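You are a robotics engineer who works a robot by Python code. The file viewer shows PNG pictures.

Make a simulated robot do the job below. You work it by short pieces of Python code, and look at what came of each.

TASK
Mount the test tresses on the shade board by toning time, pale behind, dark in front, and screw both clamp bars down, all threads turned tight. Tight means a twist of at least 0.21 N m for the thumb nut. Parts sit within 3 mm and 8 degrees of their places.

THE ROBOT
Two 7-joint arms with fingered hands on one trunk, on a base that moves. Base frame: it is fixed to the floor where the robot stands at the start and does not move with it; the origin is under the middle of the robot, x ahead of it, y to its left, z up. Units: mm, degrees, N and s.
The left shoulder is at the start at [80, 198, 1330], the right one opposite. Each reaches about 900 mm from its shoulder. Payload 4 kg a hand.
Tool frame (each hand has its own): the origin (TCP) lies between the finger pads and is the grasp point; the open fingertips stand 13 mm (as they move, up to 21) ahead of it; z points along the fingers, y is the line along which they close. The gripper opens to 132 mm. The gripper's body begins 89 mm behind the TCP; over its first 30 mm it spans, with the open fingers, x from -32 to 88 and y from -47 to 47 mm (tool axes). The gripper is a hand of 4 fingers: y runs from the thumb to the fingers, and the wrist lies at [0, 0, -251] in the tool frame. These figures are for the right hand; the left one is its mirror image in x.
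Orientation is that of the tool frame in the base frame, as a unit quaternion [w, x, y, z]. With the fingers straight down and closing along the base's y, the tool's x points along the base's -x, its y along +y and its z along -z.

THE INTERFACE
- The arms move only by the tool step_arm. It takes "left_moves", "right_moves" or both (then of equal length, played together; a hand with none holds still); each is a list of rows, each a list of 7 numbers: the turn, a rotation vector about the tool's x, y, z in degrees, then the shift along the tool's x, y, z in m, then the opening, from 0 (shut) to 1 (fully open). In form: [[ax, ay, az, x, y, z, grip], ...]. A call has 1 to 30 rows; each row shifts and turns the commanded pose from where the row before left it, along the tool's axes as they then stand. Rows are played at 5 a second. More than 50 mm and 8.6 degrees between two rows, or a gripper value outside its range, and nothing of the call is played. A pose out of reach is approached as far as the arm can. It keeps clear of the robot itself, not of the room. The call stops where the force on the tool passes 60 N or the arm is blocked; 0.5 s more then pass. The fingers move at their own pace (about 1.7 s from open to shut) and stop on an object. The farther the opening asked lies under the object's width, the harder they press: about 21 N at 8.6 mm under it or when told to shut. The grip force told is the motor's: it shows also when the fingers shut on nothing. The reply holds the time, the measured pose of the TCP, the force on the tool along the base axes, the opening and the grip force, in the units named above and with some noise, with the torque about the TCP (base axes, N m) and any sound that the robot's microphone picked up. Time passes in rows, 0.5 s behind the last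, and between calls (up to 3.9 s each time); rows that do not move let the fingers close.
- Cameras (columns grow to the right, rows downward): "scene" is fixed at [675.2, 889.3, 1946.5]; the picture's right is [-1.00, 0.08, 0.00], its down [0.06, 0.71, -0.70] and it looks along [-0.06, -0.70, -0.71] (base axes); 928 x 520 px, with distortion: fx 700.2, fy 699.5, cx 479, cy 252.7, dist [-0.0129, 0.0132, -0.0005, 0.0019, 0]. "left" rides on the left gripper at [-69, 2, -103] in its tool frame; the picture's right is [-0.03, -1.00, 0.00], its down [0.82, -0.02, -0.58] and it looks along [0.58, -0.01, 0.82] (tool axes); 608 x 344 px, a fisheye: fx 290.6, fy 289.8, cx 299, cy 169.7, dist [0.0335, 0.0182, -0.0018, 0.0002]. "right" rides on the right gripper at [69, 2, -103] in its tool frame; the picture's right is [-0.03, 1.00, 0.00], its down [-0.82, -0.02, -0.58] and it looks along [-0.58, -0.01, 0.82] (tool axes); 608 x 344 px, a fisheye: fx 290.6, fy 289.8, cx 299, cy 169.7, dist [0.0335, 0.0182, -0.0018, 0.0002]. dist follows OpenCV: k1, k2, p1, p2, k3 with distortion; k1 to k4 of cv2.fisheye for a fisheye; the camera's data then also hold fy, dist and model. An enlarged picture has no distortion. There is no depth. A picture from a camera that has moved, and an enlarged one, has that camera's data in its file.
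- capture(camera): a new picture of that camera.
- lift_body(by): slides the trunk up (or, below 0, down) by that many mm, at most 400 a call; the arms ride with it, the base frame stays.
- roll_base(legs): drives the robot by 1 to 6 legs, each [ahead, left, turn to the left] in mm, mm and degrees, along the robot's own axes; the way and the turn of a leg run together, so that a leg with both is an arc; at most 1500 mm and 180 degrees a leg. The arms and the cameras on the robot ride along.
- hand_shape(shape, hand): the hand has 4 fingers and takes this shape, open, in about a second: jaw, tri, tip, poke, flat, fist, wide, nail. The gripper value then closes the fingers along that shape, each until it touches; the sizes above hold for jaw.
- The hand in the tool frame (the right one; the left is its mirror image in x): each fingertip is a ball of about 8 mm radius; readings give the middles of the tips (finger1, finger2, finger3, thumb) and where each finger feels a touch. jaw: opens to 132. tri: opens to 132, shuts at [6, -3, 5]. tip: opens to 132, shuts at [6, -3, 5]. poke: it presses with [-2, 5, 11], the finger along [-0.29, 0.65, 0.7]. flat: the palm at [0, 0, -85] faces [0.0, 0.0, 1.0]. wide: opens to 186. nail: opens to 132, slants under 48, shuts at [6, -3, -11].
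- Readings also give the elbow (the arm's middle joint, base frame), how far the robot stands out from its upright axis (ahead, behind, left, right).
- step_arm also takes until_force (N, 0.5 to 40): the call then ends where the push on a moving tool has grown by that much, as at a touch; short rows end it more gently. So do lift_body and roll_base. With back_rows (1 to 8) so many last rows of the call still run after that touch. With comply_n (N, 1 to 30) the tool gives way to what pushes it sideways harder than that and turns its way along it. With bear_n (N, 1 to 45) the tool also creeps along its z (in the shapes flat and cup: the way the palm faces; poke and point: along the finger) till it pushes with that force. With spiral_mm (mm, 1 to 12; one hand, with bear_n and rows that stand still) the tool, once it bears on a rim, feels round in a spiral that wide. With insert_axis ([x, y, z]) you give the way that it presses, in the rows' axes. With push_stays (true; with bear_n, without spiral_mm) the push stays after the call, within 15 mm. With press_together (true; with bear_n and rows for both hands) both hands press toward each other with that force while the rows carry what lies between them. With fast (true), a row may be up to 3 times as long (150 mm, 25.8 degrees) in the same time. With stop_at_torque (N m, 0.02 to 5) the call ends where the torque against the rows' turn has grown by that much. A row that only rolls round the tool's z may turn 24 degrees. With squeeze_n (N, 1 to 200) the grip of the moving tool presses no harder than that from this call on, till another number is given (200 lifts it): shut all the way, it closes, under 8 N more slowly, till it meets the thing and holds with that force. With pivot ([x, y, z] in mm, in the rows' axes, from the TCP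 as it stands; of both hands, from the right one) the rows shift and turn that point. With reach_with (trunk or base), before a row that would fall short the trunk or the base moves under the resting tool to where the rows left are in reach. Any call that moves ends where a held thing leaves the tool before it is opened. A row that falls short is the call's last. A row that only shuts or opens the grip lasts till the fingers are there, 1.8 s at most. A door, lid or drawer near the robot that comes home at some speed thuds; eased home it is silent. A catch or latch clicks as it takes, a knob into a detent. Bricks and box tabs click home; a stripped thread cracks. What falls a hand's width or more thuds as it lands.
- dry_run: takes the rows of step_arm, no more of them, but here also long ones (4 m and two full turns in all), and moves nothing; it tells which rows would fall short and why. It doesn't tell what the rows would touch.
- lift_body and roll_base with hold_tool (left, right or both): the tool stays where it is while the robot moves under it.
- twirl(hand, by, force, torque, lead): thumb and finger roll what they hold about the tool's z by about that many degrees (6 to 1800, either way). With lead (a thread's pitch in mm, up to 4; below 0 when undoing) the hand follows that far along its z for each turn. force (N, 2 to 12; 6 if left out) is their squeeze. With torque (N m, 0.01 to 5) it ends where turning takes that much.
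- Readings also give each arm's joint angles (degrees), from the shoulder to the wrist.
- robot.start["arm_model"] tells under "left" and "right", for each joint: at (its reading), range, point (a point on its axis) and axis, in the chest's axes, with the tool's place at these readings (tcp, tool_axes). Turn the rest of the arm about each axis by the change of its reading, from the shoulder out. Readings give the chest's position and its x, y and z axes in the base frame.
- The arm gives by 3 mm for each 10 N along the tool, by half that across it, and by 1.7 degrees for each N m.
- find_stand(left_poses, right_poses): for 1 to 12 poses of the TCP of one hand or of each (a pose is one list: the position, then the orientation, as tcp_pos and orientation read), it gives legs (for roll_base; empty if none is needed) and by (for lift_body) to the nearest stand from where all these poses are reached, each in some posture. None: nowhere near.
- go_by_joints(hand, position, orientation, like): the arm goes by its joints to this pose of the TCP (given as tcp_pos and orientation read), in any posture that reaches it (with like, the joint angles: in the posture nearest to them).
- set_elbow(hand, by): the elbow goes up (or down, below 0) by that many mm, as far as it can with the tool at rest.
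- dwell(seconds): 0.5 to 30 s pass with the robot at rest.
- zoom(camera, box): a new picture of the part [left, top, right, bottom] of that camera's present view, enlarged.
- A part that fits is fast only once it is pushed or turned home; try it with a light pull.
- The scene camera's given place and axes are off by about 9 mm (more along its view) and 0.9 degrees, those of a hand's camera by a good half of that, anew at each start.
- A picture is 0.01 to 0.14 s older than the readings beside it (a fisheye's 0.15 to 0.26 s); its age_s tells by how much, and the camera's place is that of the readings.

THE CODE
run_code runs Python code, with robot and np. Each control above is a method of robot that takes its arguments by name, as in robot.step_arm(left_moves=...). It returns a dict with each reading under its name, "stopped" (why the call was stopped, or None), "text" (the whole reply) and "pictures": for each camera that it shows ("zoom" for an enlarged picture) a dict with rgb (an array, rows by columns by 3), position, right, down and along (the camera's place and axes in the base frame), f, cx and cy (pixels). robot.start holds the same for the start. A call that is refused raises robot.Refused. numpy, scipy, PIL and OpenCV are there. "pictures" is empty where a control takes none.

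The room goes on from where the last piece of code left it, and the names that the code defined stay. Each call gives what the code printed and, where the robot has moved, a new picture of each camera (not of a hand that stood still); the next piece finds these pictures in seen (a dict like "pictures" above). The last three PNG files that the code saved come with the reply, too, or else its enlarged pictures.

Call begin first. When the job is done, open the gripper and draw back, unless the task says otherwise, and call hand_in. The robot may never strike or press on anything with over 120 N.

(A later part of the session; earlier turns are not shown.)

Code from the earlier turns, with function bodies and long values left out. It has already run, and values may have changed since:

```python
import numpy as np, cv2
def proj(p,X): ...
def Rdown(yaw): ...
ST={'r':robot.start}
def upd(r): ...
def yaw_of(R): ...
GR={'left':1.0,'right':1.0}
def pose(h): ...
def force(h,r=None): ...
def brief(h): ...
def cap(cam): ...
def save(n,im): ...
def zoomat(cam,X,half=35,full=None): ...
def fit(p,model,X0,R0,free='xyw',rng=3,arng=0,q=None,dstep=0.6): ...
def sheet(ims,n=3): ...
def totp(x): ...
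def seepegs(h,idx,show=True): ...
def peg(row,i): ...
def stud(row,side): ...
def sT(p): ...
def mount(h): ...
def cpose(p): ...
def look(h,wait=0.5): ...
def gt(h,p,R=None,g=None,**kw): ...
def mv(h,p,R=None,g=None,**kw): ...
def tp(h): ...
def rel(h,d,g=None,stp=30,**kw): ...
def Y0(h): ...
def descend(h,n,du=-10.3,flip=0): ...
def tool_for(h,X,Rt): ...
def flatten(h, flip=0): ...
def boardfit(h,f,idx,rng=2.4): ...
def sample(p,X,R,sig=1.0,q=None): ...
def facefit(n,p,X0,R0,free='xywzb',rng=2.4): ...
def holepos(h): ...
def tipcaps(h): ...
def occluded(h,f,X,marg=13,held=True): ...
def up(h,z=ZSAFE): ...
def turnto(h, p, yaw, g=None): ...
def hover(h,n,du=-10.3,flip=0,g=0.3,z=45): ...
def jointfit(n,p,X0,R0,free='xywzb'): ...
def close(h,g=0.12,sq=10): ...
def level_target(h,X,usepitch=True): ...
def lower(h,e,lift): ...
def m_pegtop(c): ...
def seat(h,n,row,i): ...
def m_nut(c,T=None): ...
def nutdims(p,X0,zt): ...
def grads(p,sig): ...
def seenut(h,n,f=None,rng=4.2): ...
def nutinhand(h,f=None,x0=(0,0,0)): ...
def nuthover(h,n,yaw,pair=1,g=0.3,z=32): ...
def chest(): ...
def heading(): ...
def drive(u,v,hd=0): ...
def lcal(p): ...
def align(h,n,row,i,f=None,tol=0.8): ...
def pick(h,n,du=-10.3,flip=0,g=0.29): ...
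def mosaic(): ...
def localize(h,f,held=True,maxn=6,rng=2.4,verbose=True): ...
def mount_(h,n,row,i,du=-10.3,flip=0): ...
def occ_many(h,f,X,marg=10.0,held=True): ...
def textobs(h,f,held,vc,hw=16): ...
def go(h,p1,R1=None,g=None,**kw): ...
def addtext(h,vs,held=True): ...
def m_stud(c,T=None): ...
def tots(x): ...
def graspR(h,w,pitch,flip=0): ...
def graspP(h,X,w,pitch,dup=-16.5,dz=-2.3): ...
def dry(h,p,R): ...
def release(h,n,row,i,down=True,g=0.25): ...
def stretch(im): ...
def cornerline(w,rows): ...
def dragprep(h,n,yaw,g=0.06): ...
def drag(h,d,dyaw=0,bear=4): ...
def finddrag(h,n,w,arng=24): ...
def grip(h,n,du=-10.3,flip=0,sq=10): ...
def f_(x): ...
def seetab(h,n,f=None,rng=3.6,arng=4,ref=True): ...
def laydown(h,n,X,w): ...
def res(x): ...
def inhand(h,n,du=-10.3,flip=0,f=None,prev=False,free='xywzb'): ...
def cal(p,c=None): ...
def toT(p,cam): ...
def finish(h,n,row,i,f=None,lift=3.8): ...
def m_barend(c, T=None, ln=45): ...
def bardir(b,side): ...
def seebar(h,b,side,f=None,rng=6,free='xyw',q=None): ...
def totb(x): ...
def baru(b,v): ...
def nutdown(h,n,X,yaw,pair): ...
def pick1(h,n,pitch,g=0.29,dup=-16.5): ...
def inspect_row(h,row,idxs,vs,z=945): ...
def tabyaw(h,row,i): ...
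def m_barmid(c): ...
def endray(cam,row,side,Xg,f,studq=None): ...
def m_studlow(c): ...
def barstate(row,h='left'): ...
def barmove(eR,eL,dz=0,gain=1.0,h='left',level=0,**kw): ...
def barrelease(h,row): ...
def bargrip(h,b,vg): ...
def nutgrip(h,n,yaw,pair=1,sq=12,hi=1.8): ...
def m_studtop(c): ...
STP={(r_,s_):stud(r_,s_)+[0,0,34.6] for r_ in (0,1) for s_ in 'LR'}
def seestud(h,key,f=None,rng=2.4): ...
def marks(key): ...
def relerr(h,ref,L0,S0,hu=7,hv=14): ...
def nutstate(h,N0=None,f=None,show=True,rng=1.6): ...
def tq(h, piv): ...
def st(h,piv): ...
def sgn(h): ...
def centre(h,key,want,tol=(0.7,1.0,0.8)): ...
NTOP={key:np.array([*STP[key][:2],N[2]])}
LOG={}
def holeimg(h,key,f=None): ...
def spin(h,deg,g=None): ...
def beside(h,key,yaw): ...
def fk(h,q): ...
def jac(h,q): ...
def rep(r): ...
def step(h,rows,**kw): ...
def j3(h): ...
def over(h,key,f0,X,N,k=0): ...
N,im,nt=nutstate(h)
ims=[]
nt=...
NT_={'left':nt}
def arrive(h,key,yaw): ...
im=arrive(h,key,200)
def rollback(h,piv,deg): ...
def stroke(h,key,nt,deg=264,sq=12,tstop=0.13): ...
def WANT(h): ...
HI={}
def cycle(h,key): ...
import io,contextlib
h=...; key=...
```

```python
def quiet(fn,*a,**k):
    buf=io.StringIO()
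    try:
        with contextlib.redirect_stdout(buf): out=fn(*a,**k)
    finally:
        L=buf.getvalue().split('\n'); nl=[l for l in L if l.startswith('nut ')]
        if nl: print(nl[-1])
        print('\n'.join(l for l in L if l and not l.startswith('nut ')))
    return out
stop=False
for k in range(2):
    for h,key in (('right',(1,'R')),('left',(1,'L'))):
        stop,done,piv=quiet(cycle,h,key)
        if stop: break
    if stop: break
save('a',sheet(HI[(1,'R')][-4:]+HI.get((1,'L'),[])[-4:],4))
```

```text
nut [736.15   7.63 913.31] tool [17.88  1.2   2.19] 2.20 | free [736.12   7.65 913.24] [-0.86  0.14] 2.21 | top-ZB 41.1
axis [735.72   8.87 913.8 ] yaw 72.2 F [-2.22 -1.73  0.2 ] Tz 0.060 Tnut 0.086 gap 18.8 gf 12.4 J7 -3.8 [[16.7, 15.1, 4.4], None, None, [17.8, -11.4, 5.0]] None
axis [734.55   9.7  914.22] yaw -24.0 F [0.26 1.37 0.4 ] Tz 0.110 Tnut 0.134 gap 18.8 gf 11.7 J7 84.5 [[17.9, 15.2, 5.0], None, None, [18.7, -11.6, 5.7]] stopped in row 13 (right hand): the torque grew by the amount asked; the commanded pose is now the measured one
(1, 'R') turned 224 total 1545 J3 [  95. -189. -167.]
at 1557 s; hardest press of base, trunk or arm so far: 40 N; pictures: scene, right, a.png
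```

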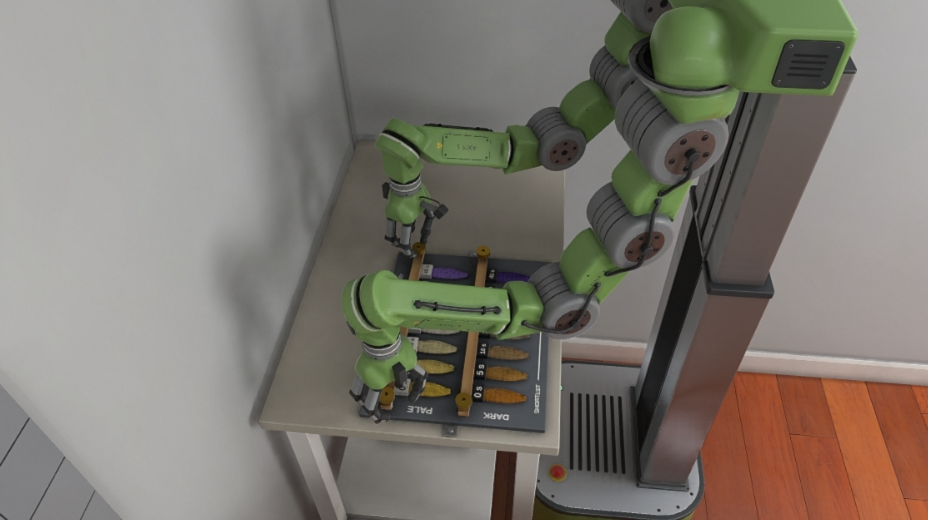

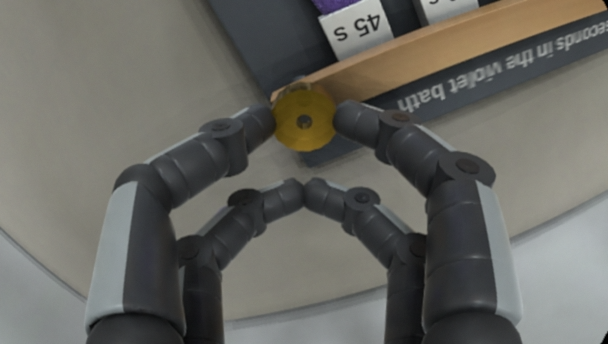

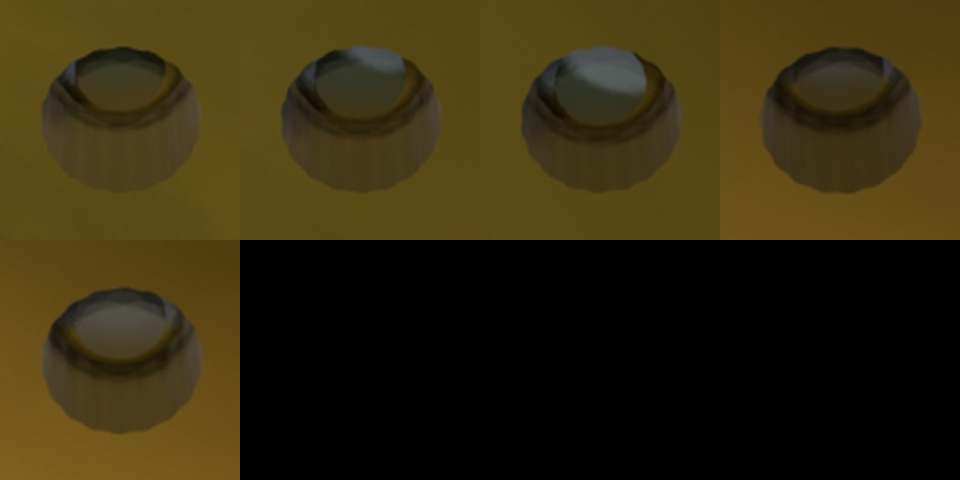

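```python
rollback('right',piv,done)
h,key='left',(1,'L')
stop,done,piv=quiet(cycle,h,key)
save('a',holeimg(h,key))
```

```text
nut [738.34 356.74 912.86] tool [-18.68   0.3    2.57] 2.12 | free [738.35 356.72 912.93] [-0.03 -0.34] 2.10 | top-ZB 40.7
axis [736.24 359.18 915.43] yaw -171.9 F [-0.58  0.4   0.7 ] Tz 0.140 Tnut 0.149 gap 19.1 gf 11.9 J7 21.7 [[-18.6, 13.9, 4.5], None, None, [-18.1, -13.3, 5.5]] stopped in row 16 (left hand): the torque grew by the amount asked; the commanded pose is now the measured one
(1, 'L') turned 128 total 1448 J3 [ 101.  206. -166.]
nut [735.46 357.9  913.06] tool [-19.72   0.31   2.35] 1.79 | free [735.45 357.88 913.07] [ 0.49 -0.06] 1.79 | top-ZB 40.9
at 1572 s; hardest press of base, trunk or arm so far: 40 N; pictures: scene, right, left, a.png
```

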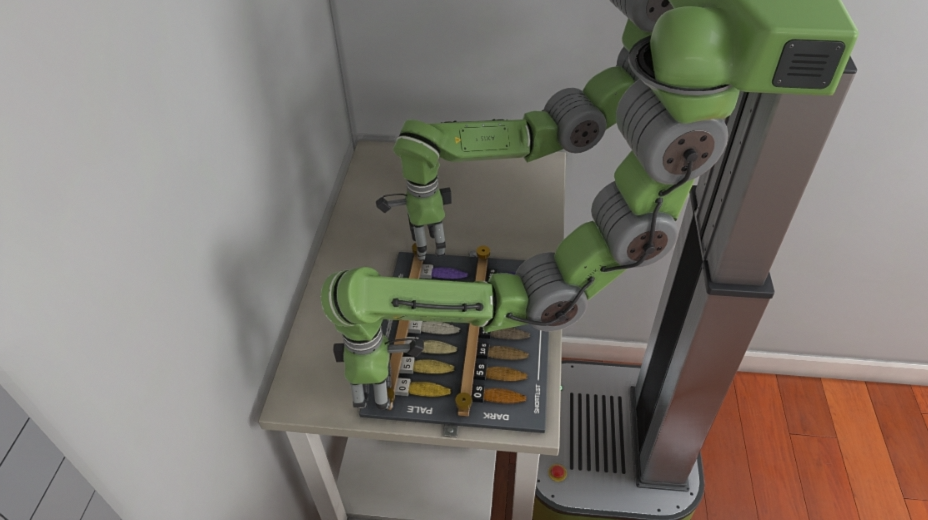

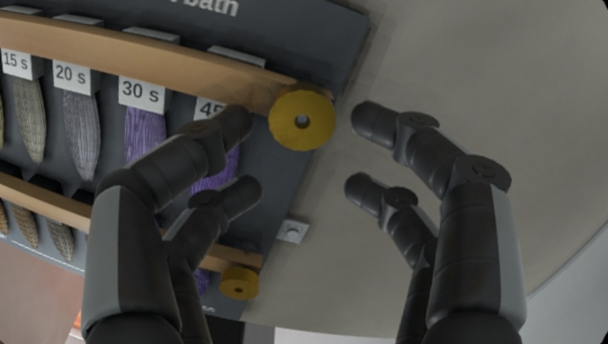

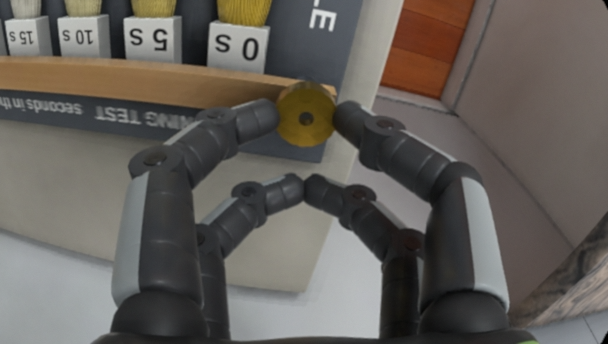

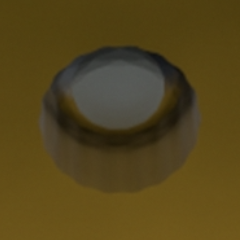

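```python
def tavg(h,piv,n=4):
    v=[]
    for i in range(n):
        upd(robot.dwell(seconds=0.5)) if i==0 else cap(h)
        v.append(tq(h,piv))
    return float(np.mean(v)),float(np.std(v))
def tighten(h,key,piv,target=0.31,d=3,maxn=14,sq=20):
    y0=yaw_of(pose(h)[1])
    for k in range(maxn):
        r=step(h,[[0,0,d/2,0,0,0,0.05]]*2,pivot=piv,squeeze_n=sq)
        T,s=tavg(h,piv); r=ST['r']
        print('turn %.1f T %.3f +-%.3f'%((y0-yaw_of(pose(h)[1])+90)%360-90,T,s),'F',force(h),'gf',r[h+'_gripper_force'],'gap',r[h+'_finger_gap'],r.get(h+'_touch'))
        if T>=target: return T
    return T
print(tavg(h,piv)); T=tighten(h,key,piv,maxn=6)
```

```text
(0.14538661944719755, 0.0)
turn 2.9 T 0.158 +-0.000 F [-0.57  0.91  0.3 ] gf 19.6 gap 17.5 [[-19.0, 13.3, 4.9], None, None, [-17.7, -12.1, 5.1]]
turn 6.2 T 0.135 +-0.000 F [-0.65 -0.32  0.2 ] gf 19.9 gap 17.5 [[-18.7, 13.6, 5.0], None, None, [-18.1, -11.7, 4.8]]
turn 8.6 T 0.148 +-0.000 F [-0.69  0.99  0.4 ] gf 20.2 gap 17.5 [[-18.7, 13.4, 5.3], None, None, [-17.6, -12.6, 5.2]]
turn 11.7 T 0.136 +-0.000 F [-0.06  0.9   0.6 ] gf 19.9 gap 17.5 [[-18.8, 14.3, 5.4], None, None, [-17.9, -12.9, 5.2]]
turn 14.8 T 0.217 +-0.000 F [ 0.45  0.9  -0.7 ] gf 19.9 gap 17.5 [[-19.6, 14.2, 4.5], None, None, [-18.0, -13.3, 5.5]]
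turn 18.0 T 0.187 +-0.000 F [-0.7  1.6  0.9] gf 20.0 gap 17.2 [[-19.0, 14.4, 5.6], None, None, [-18.6, -13.2, 4.4]]
at 1582 s; hardest press of base, trunk or arm so far: 40 N; pictures: scene, left
```

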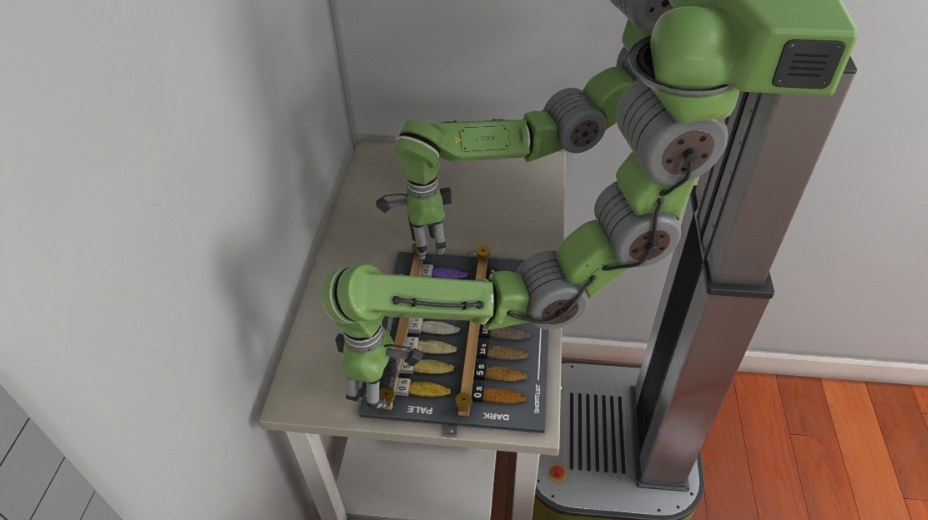

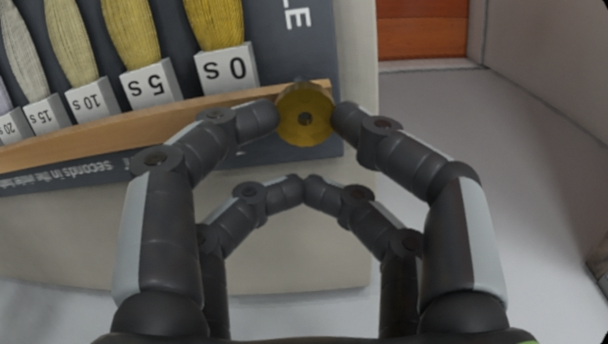

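```python
def tavg(h,piv,n=4):
    v=[]
    for i in range(n):
        upd(robot.dwell(seconds=0.5)); v.append(tq(h,piv))
    return float(np.mean(v)),float(np.std(v))
KN=[]
def knurl(h,piv):
    f=cap(h); t,R=cpose(f); N0=t+R@np.array([piv[0],piv[1],2.2]); p=zoomat(h,N0,20,f); p['chan']='n'
    N,_,s=fit(p,m_nut,N0,np.eye(3),'xy',rng=1.6,dstep=0.4); N,_,s=fit(p,m_nut,N,np.eye(3),'xyz',rng=0)
    q=cal(p); rr=np.arange(11.5,15.5,0.05); th=np.radians(np.arange(-55,55.1,0.5))
    ex=-R[:,0]*sgn(h); ex[2]=0; ex/=np.linalg.norm(ex); ey=np.cross([0,0,1],ex)
    P=N+rr[:,None,None]*(np.cos(th)[None,:,None]*ex+np.sin(th)[None,:,None]*ey)
    uv=proj(q,P.reshape(-1,3)).astype(np.float32).reshape(len(rr),len(th),2)
    im=cv2.remap(np.ascontiguousarray(p['rgb']),uv[...,0],uv[...,1],cv2.INTER_CUBIC)
    return cv2.resize(im,(880,80),interpolation=cv2.INTER_CUBIC)
def tighten(h,key,piv,target=0.31,d=8,maxn=14,sq=20):
    y0=yaw_of(pose(h)[1]); KN.clear(); KN.append(knurl(h,piv))
    for k in range(maxn):
        r=step(h,[[0,0,d/2,0,0,0,0.05]]*2,pivot=piv,squeeze_n=sq)
        T,s=tavg(h,piv); r=ST['r']; KN.append(knurl(h,piv))
        print('turn %.1f T %.3f +-%.3f'%((y0-yaw_of(pose(h)[1])+90)%360-90,T,s),'F',force(h),'gf',r[h+'_gripper_force'],'gap',r[h+'_finger_gap'],r.get(h+'_touch'))
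        if T>=target: break
    LOG[key]+=(y0-yaw_of(pose(h)[1])+90)%360-90
    save('a',np.vstack(KN)); return T
LOG[key]+=18
T=tighten(h,key,piv,maxn=5)
```

```text
turn 7.8 T 0.155 +-0.024 F [-1.33  1.69 -0.2 ] gf 19.7 gap 17.1 [[-18.8, 14.5, 5.0], None, None, [-17.6, -13.1, 4.9]]
turn 15.8 T 0.202 +-0.009 F [-1.02  1.13  0.5 ] gf 19.6 gap 17.1 [[-18.8, 15.0, 4.5], None, None, [-18.5, -13.4, 5.8]]
turn 23.8 T 0.226 +-0.010 F [-1.13  0.61 -1.  ] gf 20.0 gap 17.6 [[-18.8, 15.6, 5.2], None, None, [-18.0, -13.1, 4.9]]
turn 31.9 T 0.244 +-0.011 F [-1.91 -0.66 -0.6 ] gf 19.7 gap 17.2 [[-19.5, 14.8, 4.6], None, None, [-17.8, -12.9, 5.2]]
turn 39.5 T 0.261 +-0.023 F [-0.78 -0.75 -0.3 ] gf 19.5 gap 17.2 [[-19.2, 15.3, 4.8], None, None, [-18.3, -13.4, 5.5]]
at 1597 s; hardest press of base, trunk or arm so far: 40 N; pictures: scene, left, a.png
```

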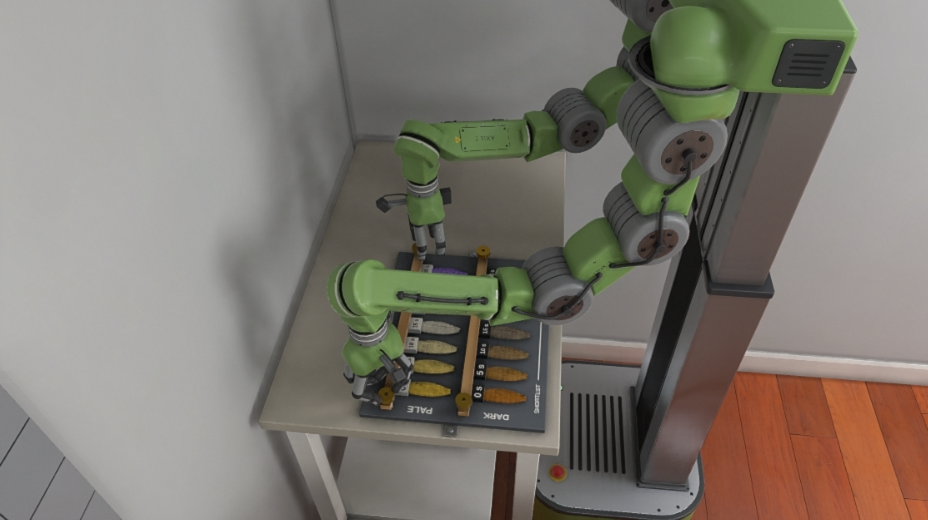

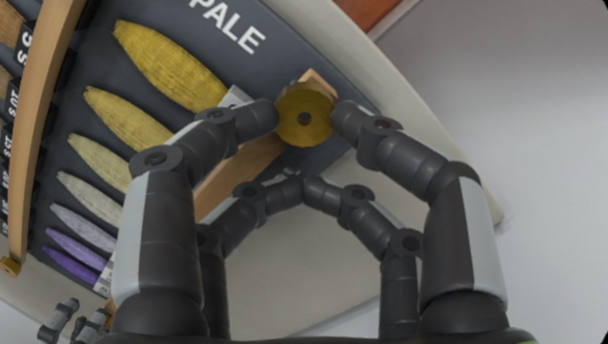

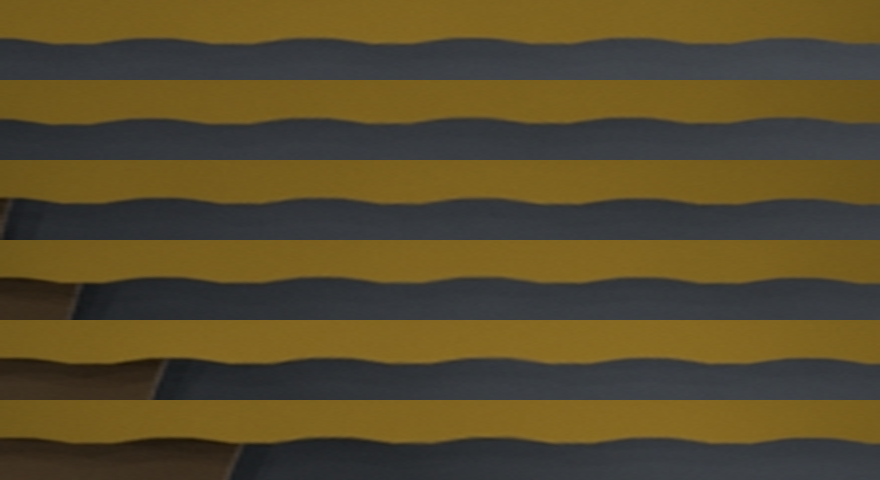

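```python
T=tighten(h,key,piv,target=0.305,maxn=4); print(tavg(h,piv,6), LOG)
```

```text
turn 8.2 T 0.269 +-0.029 F [-1.68 -1.93  0.3 ] gf 20.1 gap 17.2 [[-18.6, 15.5, 5.0], None, None, [-17.1, -12.3, 4.8]]
turn 16.1 T 0.286 +-0.018 F [-0.65  0.79  0.9 ] gf 20.6 gap 17.5 [[-19.0, 13.9, 5.2], None, None, [-17.3, -13.5, 5.1]]
turn 24.1 T 0.309 +-0.019 F [-1.14 -1.53 -0.8 ] gf 19.5 gap 17.5 [[-19.2, 15.3, 4.8], None, None, [-18.5, -12.8, 4.8]]
(0.31858146624991707, 0.018466291651866126) {(0, 'R'): np.float64(792.3514948169191), (1, 'R'): np.float64(1545.0240877090057), (0, 'L'): np.float64(219.31300043915212), (1, 'L'): np.float64(1529.8796802613797)}
at 1608 s; hardest press of base, trunk or arm so far: 40 N; pictures: scene, left, a.png
```

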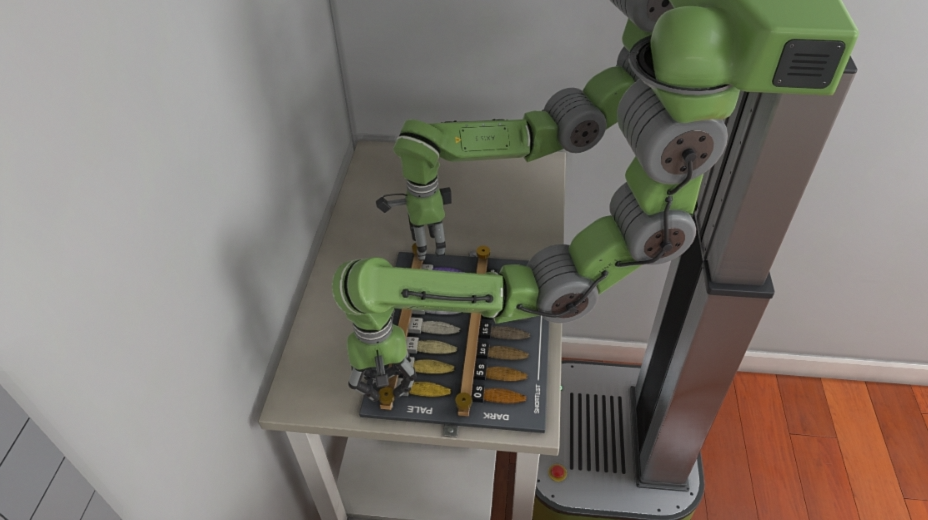

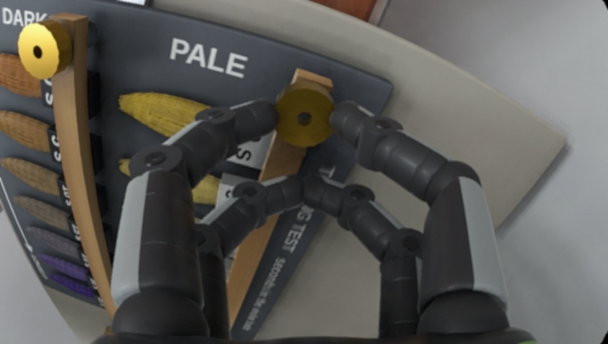

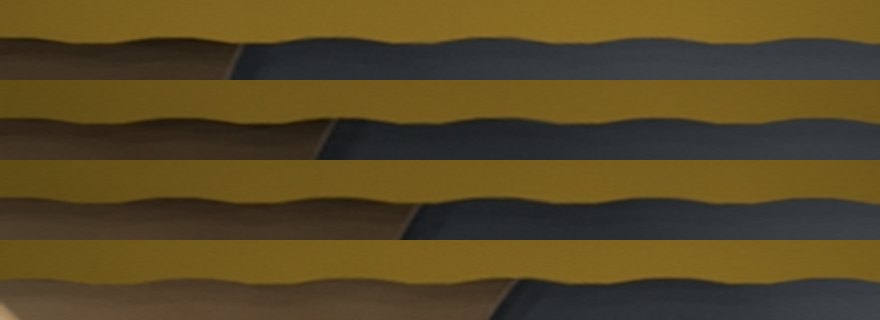

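```python
step(h,[[0,0,0,0,0,0,0.3]]*3); print('zero',tavg(h,piv,5)); rel(h,[0,0,14],stp=7); rel(h,[0,0,40])
h,key='right',(1,'R')
im,nt=quiet(centre,h,key,WANT(h)); piv=[float(nt[0]),float(nt[1]),0.]; print('zero',tavg(h,piv,5))
step(h,[[0,0,0,0,0,0,0.05]]*2,squeeze_n=20); st(h,piv)
T=tighten(h,key,piv,target=0.30,maxn=8)
```

```text
zero (0.0018743297322543096, 0.024692060764269084)
nut [736.01   8.59 911.77] tool [18.54  0.21  2.53] 2.17 | free [736.     8.61 911.74] [-0.39  0.33] 2.18 | top-ZB 39.6

zero (-0.003296921085347575, 0.007639193912336014)
axis [735.47  10.76 913.44] yaw -160.2 F [-0.39  0.44  0.  ] Tz -0.050 Tnut -0.060 gap 20.1 gf 20.0 J7 -130.8 [[19.2, 14.5, 4.8], None, None, [18.7, -12.3, 4.4]] None
turn 7.7 T 0.162 +-0.010 F [-1.09  0.41  0.4 ] gf 19.6 gap 19.2 [[17.6, 14.1, 4.4], None, None, [19.2, -12.7, 4.5]]
turn 15.4 T 0.289 +-0.023 F [ 0.83  0.46 -0.6 ] gf 19.8 gap 18.7 [[17.0, 14.4, 4.9], None, None, [18.4, -13.4, 5.4]]
turn 23.8 T 0.139 +-0.028 F [ 8.17 -0.74  0.5 ] gf 20.4 gap 18.0 [[17.3, 14.3, 4.3], None, None, [17.2, -12.7, 5.7]]
turn 31.6 T 0.239 +-0.024 F [ 8.72 -2.06 -0.7 ] gf 20.4 gap 18.6 [[16.3, 15.0, 5.0], None, None, [16.9, -11.8, 5.5]]
turn 39.5 T 0.131 +-0.009 F [ 4.03 -0.38  1.4 ] gf 20.4 gap 18.6 [[18.1, 14.0, 4.8], None, None, [17.7, -12.4, 5.0]]
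turn 47.7 T 0.059 +-0.007 F [ 5.14 -4.75  0.  ] gf 19.9 gap 17.9 [[16.9, 13.9, 5.1], None, None, [16.8, -13.2, 5.5]]
turn 55.7 T 0.195 +-0.017 F [ 7.86 -5.17  0.4 ] gf 20.2 gap 17.9 [[17.1, 14.3, 4.7], None, None, [17.6, -13.2, 5.4]]
turn 63.6 T 0.311 +-0.030 F [ 7.89 -8.62  0.6 ] gf 19.8 gap 18.0 [[16.0, 14.4, 5.2], None, None, [17.1, -11.7, 5.1]]
at 1643 s; hardest press of base, trunk or arm so far: 40 N; pictures: scene, right, left, a.png
```

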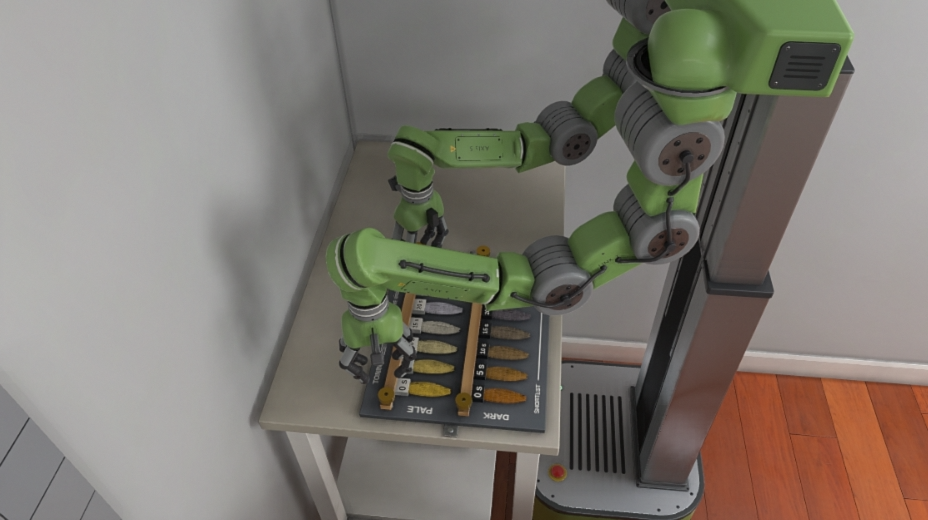

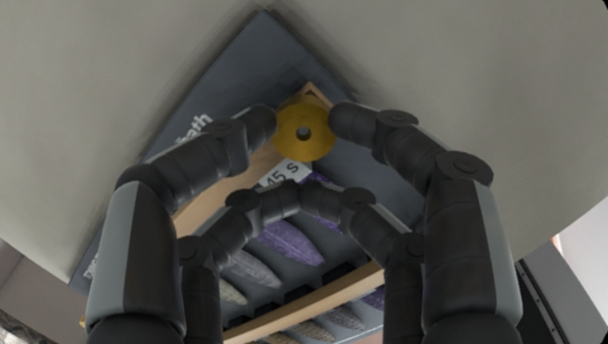

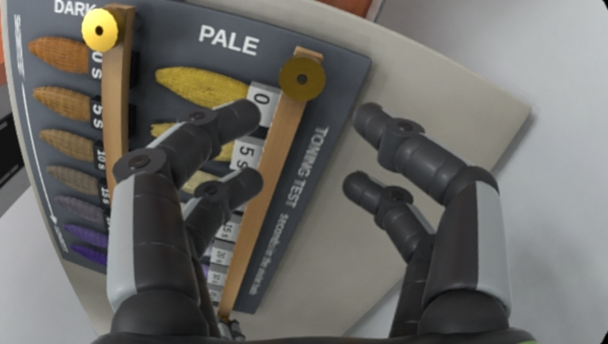

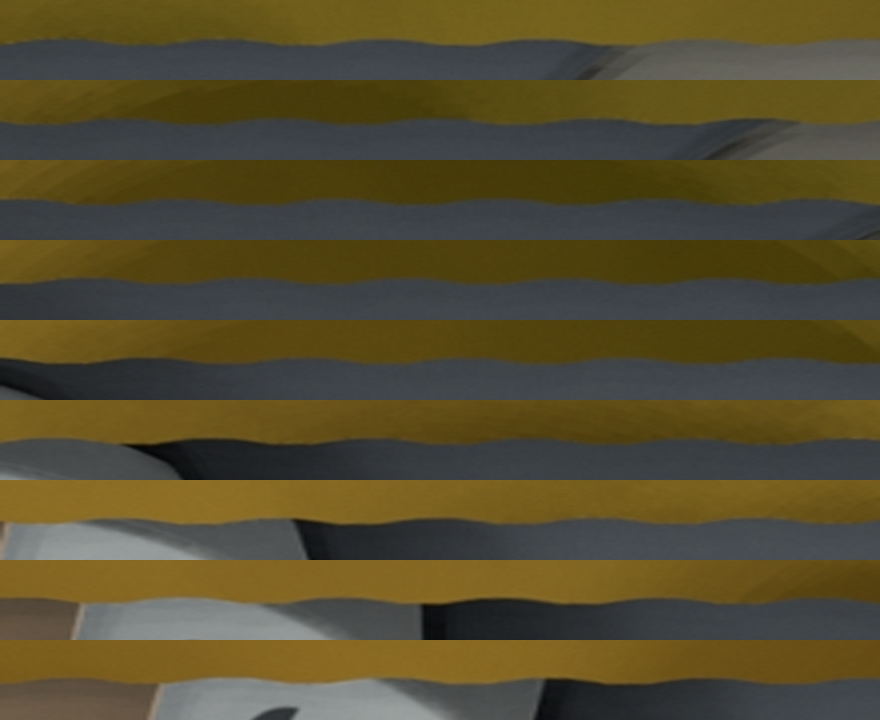

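```python
step(h,[[0,0,0,0,0,0,0.3]]*3); st(h,piv)
LOG[key]=1550
def phase(h,piv):
    im=knurl(h,piv).astype(float); R=pose(h)[1]
    y=(im[...,0]+im[...,1])/2-im[...,2]; y/=np.maximum(im.sum(2)/3,10)
    top=np.median(y[:16],0); m=np.clip((y-0.45*top)/(0.55*top),0,1); e=m.sum(0)
    th=np.linspace(-55,55,len(e)); A=np.stack([np.cos(np.radians(18*th)),np.sin(np.radians(18*th)),np.ones_like(th),th,th**2],1)
    c=np.linalg.lstsq(A,e,rcond=None)[0]; ph=np.degrees(np.arctan2(c[1],c[0]))/18
    return (-(yaw_of(R)+ph))%20, np.hypot(c[0],c[1]), im.astype(np.uint8)
def tighten(h,key,piv,target=0.31,d=4,maxn=14,sq=20):
    y0=yaw_of(pose(h)[1]); KN.clear(); p0,a,im=phase(h,piv); KN.append(im); tot=0
    for k in range(maxn):
        r=step(h,[[0,0,d/2,0,0,0,0.05]]*2,pivot=piv,squeeze_n=sq)
        T,s=tavg(h,piv); r=ST['r']; p1,a,im=phase(h,piv); KN.append(im); tot+=(p1-p0-d/2+10)%20-10+d/2; p0=p1
        print('hand %.1f nut %.1f (amp %.1f) T %.3f +-%.3f'%((y0-yaw_of(pose(h)[1])+90)%360-90,tot,a,T,s),'F',force(h),'gf',r[h+'_gripper_force'],'gap',r[h+'_finger_gap'])
        if T>=target or np.linalg.norm(force(h)[:2])>6: break
    LOG[key]+=tot
    save('a',np.vstack(KN)); return T
rollback(h,piv,20)
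im,nt=quiet(centre,h,key,(18.6,0.7,1.2),(0.5,0.8,0.7)); piv=[float(nt[0]),float(nt[1]),0.]; print(phase(h,piv)[:2])
step(h,[[0,0,0,0,0,0,0.05]]*2,squeeze_n=20); st(h,piv)
T=tighten(h,key,piv,target=0.28,d=3,maxn=7)
```

```text
axis [738.1    8.93 914.75] yaw 136.2 F [-0.81  0.56 -0.8 ] Tz 0.000 Tnut 0.003 gap 40.4 gf 0.1 J7 -68.4 None None
nut [735.47   7.49 913.32] tool [18.32  1.47  1.15] 2.31 | free [735.46   7.51 913.26] [-0.18  0.41] 2.33 | top-ZB 41.1

(np.float64(19.181309923759954), np.float64(2.80416646302687))
axis [734.6   10.47 913.35] yaw 156.2 F [ 1.47  2.51 -0.3 ] Tz 0.130 Tnut 0.077 gap 16.5 gf 20.2 J7 -87.8 [[18.6, 15.0, 5.0], None, None, [19.1, -13.2, 4.9]] None
hand 2.9 nut 0.9 (amp 3.0) T 0.104 +-0.014 F [1.68 1.93 0.4 ] gf 20.0 gap 16.5
hand 5.8 nut 0.9 (amp 3.1) T 0.037 +-0.017 F [ 4.93  1.92 -0.4 ] gf 19.9 gap 16.4
hand 9.0 nut 0.9 (amp 3.2) T 0.081 +-0.032 F [ 5.15 -1.49 -0.6 ] gf 19.6 gap 15.6
hand 11.7 nut 0.7 (amp 3.0) T 0.105 +-0.007 F [ 6.09  0.61 -1.  ] gf 19.7 gap 15.5
at 1661 s; hardest press of base, trunk or arm so far: 40 N; pictures: scene, right, a.png
```

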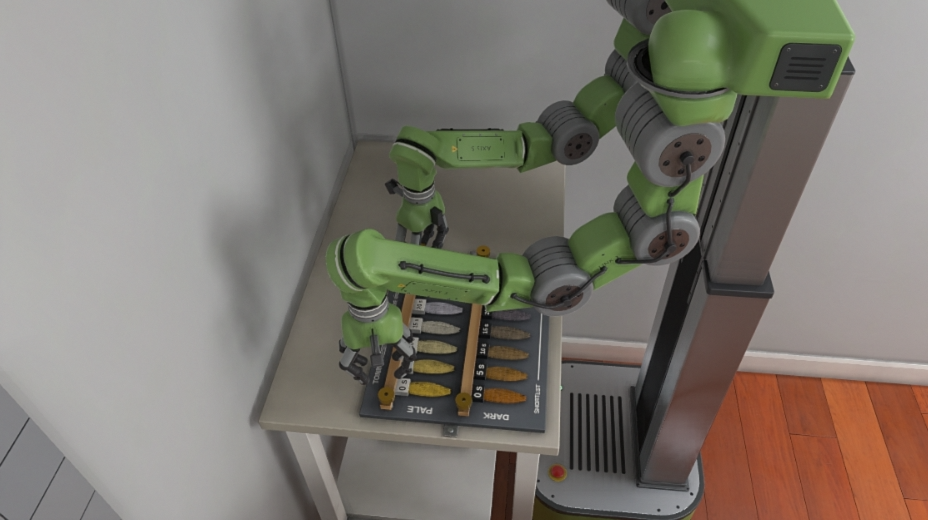

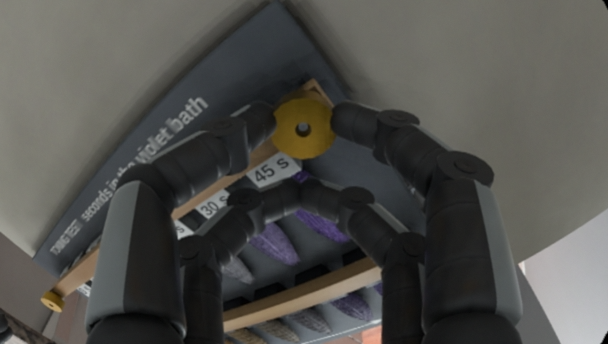

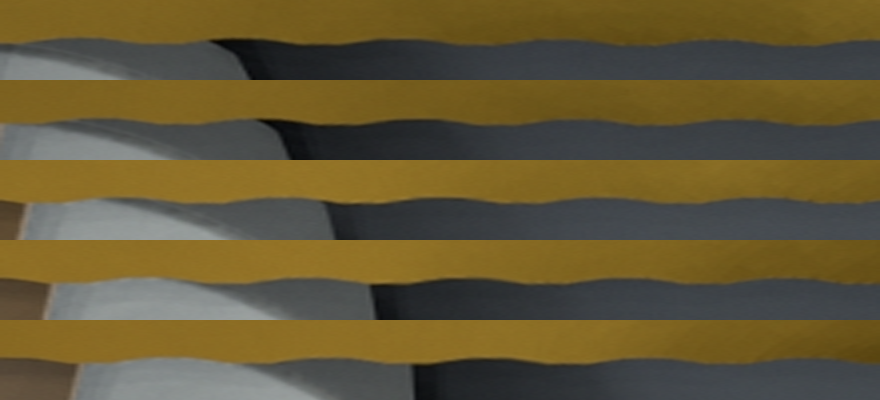

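```python
r=ST['r']; print(r['right_fingertips'],r['right_touch'],r['right_finger_gap'],r['right_gripper_force'])
N,im,nt=nutstate(h,N0=NTOP[key],rng=2.8); save('a',im)
step(h,[[0,0,0,0,0,0,0.3]]*3); r=ST['r']; print(r['right_fingertips']); st(h,piv)
N,im,nt=nutstate(h,N0=NTOP[key],rng=2.8); print(phase(h,nt)[:2])
```

```text
[[18.3, 19.2, 4.9], [-17.9, 4.0, 1.5], [-18.1, -5.5, 0.9], [18.6, -16.8, 5.6]] [[17.0, 14.4, 4.8], None, None, [17.9, -11.7, 4.3]] 15.5 19.7
nut [737.08   8.09 912.42] tool [16.    1.15  1.25] 1.70 | free [737.05   8.14 912.3 ] [-0.06  0.36] 1.69 | top-ZB 40.2
[[18.4, 28.2, 5.4], [-18.8, 27.6, 4.9], [-18.8, -27.2, 4.9], [18.7, -27.9, 5.1]]
axis [736.06   7.32 913.61] yaw 144.5 F [-0.28  0.97 -0.1 ] Tz 0.000 Tnut -0.010 gap 39.9 gf 0.0 J7 -76.5 None None
nut [735.49   7.99 912.21] tool [16.55  0.27  1.86] 2.22 | free [735.42   8.04 911.97] [0.06 1.01] 2.23 | top-ZB 40.0
(np.float64(19.308712457695975), np.float64(2.9786341802265865))
at 1665 s; hardest press of base, trunk or arm so far: 40 N; pictures: scene, right, a.png
```

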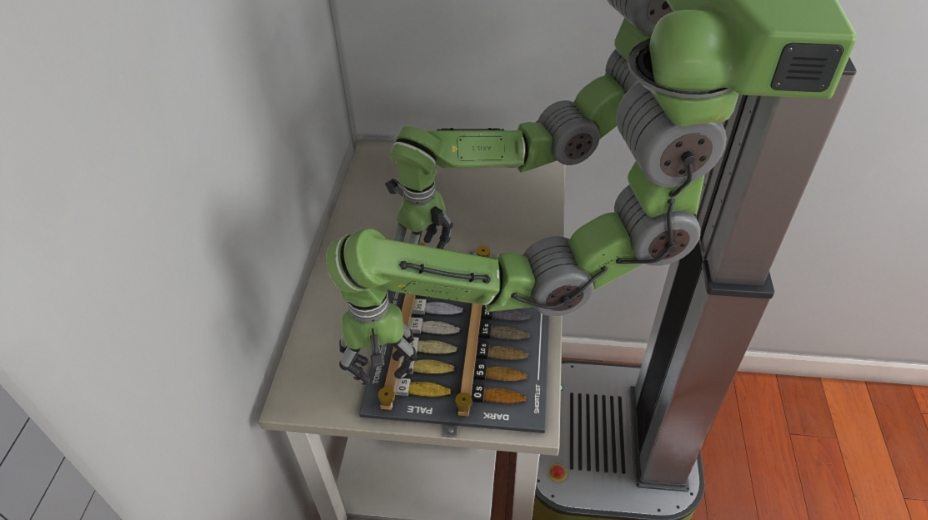

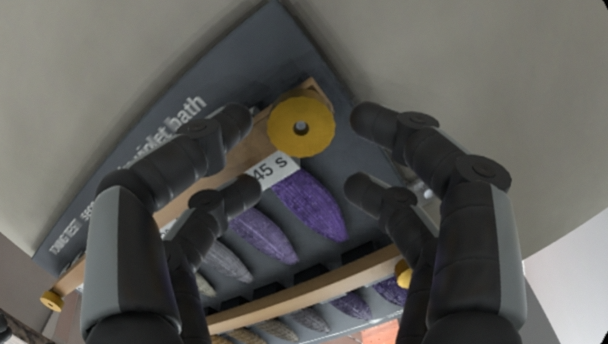

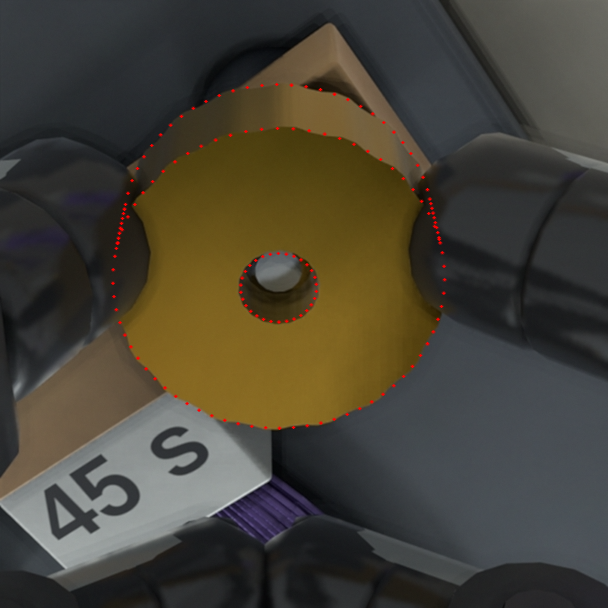

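```python
def regrip(h,key,x=19.4):
    for k in range(3):
        im,nt=quiet(centre,h,key,(x*sgn(h),0.8,2.2),(0.6,0.8,0.7)); piv=[float(nt[0]),float(nt[1]),0.]
        ph=phase(h,piv)[0]
        r=step(h,[[0,0,0,0,0,0,0.05]]*3,squeeze_n=12); st(h,piv); print(r[h+'_fingertips'])
        if r[h+'_finger_gap']>17.5: break
        step(h,[[0,0,0,0,0,0,0.3]]*3)
    r=step(h,[[0,0,0,0,0,0,0.05]]*3,squeeze_n=20); st(h,piv); print('phase',ph,phase(h,piv)[0])
    return piv
piv=regrip(h,key)
T=tighten(h,key,piv,target=0.30,d=5,maxn=4)
```

```text
nut [735.43   6.76 912.23] tool [19.66  0.48  1.83] 2.20 | free [735.44   6.79 912.13] [-0.12  1.  ] 2.22 | top-ZB 40.0

axis [736.32   9.91 914.1 ] yaw 144.0 F [-0.06  0.9  -0.8 ] Tz -0.030 Tnut -0.043 gap 18.8 gf 12.3 J7 -75.8 [[19.5, 14.1, 5.6], None, None, [18.4, -13.0, 4.9]] None
[[17.3, 18.3, 5.0], [-17.1, 5.7, 0.0], [-17.1, -6.2, 1.0], [17.9, -19.1, 4.9]]
axis [736.56  10.13 914.07] yaw 143.9 F [ 0.8   2.28 -0.8 ] Tz -0.010 Tnut -0.055 gap 18.2 gf 20.3 J7 -75.8 [[18.7, 14.3, 5.0], None, None, [18.0, -12.8, 5.0]] None
phase 19.42358094268201 18.99231439197959
hand 4.6 nut 0.0 (amp 3.1) T 0.026 +-0.017 F [1.25 0.94 0.1 ] gf 20.2 gap 18.0
hand 9.7 nut 0.7 (amp 2.9) T 0.109 +-0.014 F [1.39 1.27 0.3 ] gf 20.0 gap 18.0
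hand 14.7 nut 1.1 (amp 3.1) T 0.167 +-0.019 F [-0.14  1.3   0.5 ] gf 19.4 gap 17.6
hand 19.4 nut 1.3 (amp 3.3) T 0.267 +-0.017 F [1.  1.2 0.2] gf 19.7 gap 17.7
at 1682 s; hardest press of base, trunk or arm so far: 40 N; pictures: scene, right, a.png
```

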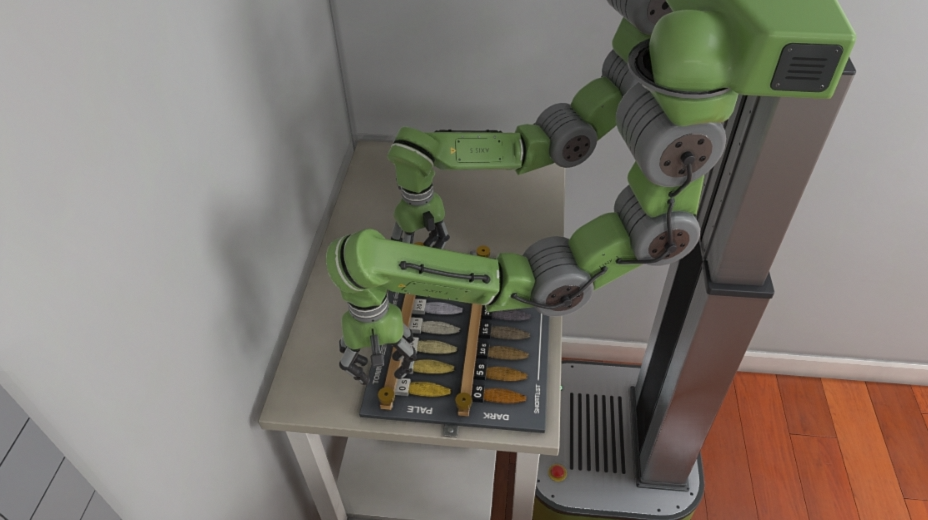

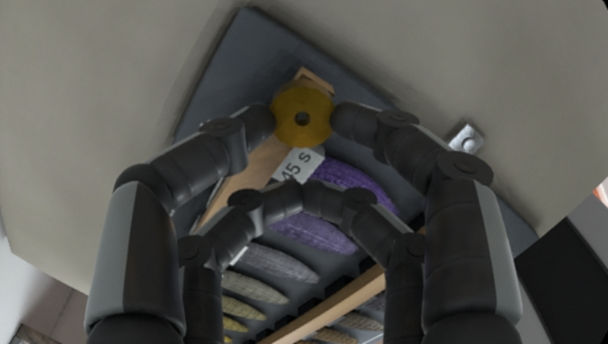

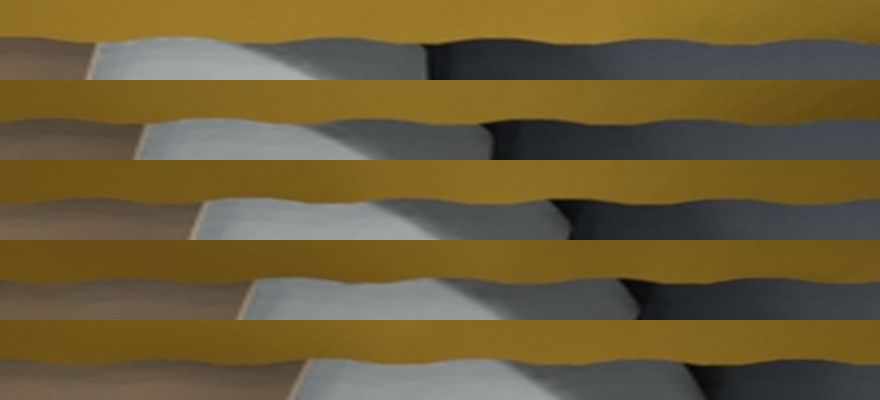

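```python
T=tighten(h,key,piv,target=0.305,d=3,maxn=6)
```

```text
hand 3.6 nut -0.6 (amp 3.3) T 0.062 +-0.022 F [-2.95  7.19 -0.3 ] gf 20.3 gap 17.7
at 1685 s; hardest press of base, trunk or arm so far: 40 N; pictures: scene, right, a.png
```

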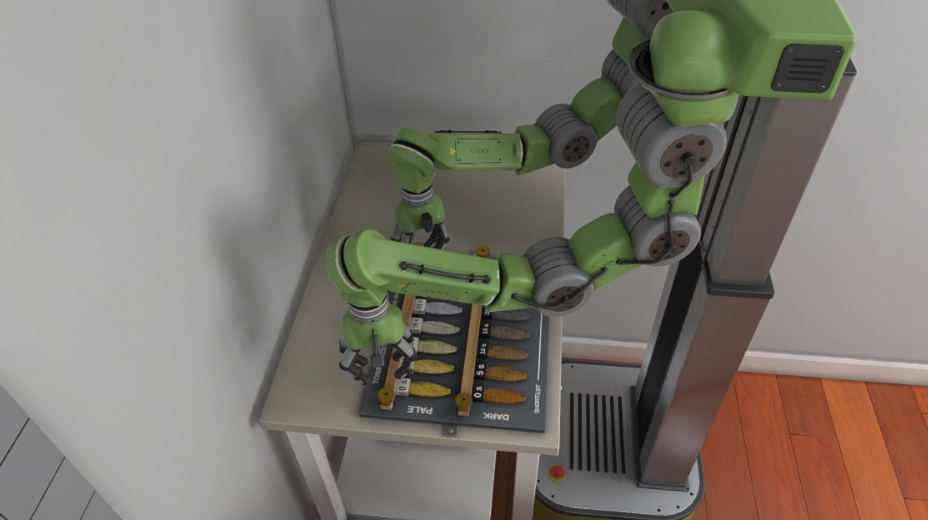

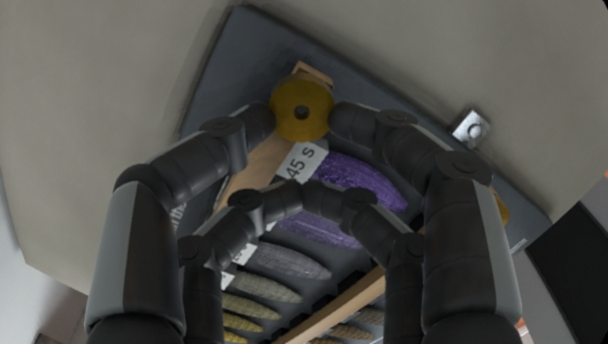

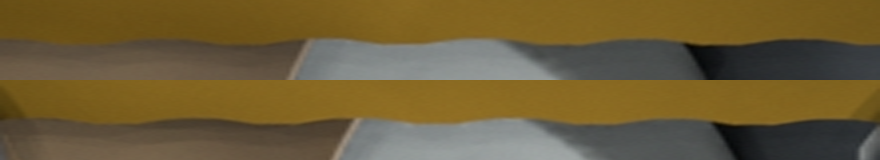

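```python
step(h,[[0,0,0,0,0,0,0.3]]*3); 
rollback(h,piv,60)
im,nt=quiet(centre,h,key,(0.0,0.7,2.0),(0.7,0.8,0.7)); piv=[float(nt[0]),float(nt[1]),0.]; ph0=phase(h,piv)[0]; print('phase',ph0)
r=step(h,[[0,0,0,0,0,0,0.05]]*3,squeeze_n=8); st(h,piv); print(r[h+'_fingertips'])
N,im,nt2=nutstate(h,N0=NTOP[key],rng=2.8); save('a',im)
```

```text
nut [737.37   8.5  912.94] tool [0.85 0.87 1.75] 2.13 | free [737.3    8.53 912.79] [-0.59  0.54] 2.14 | top-ZB 40.7

phase 19.632405752046253
axis [736.87   9.57 914.2 ] yaw -179.0 F [-1.43  0.04  0.  ] Tz 0.000 Tnut 0.001 gap 7.1 gf 0.1 J7 -113.6 [None, [-12.7, 6.8, 5.0], [-12.7, -7.1, 6.1], None] None
[[16.6, 11.0, 5.2], [-18.3, 11.6, 5.8], [-17.7, -11.7, 5.3], [17.9, -11.4, 5.0]]
nut [736.13   8.94 912.9 ] tool [-0.15  0.59  2.69] 1.98 | free [736.02   8.95 912.79] [-1.13  0.57] 2.00 | top-ZB 40.7
at 1698 s; hardest press of base, trunk or arm so far: 40 N; pictures: scene, right, a.png
```

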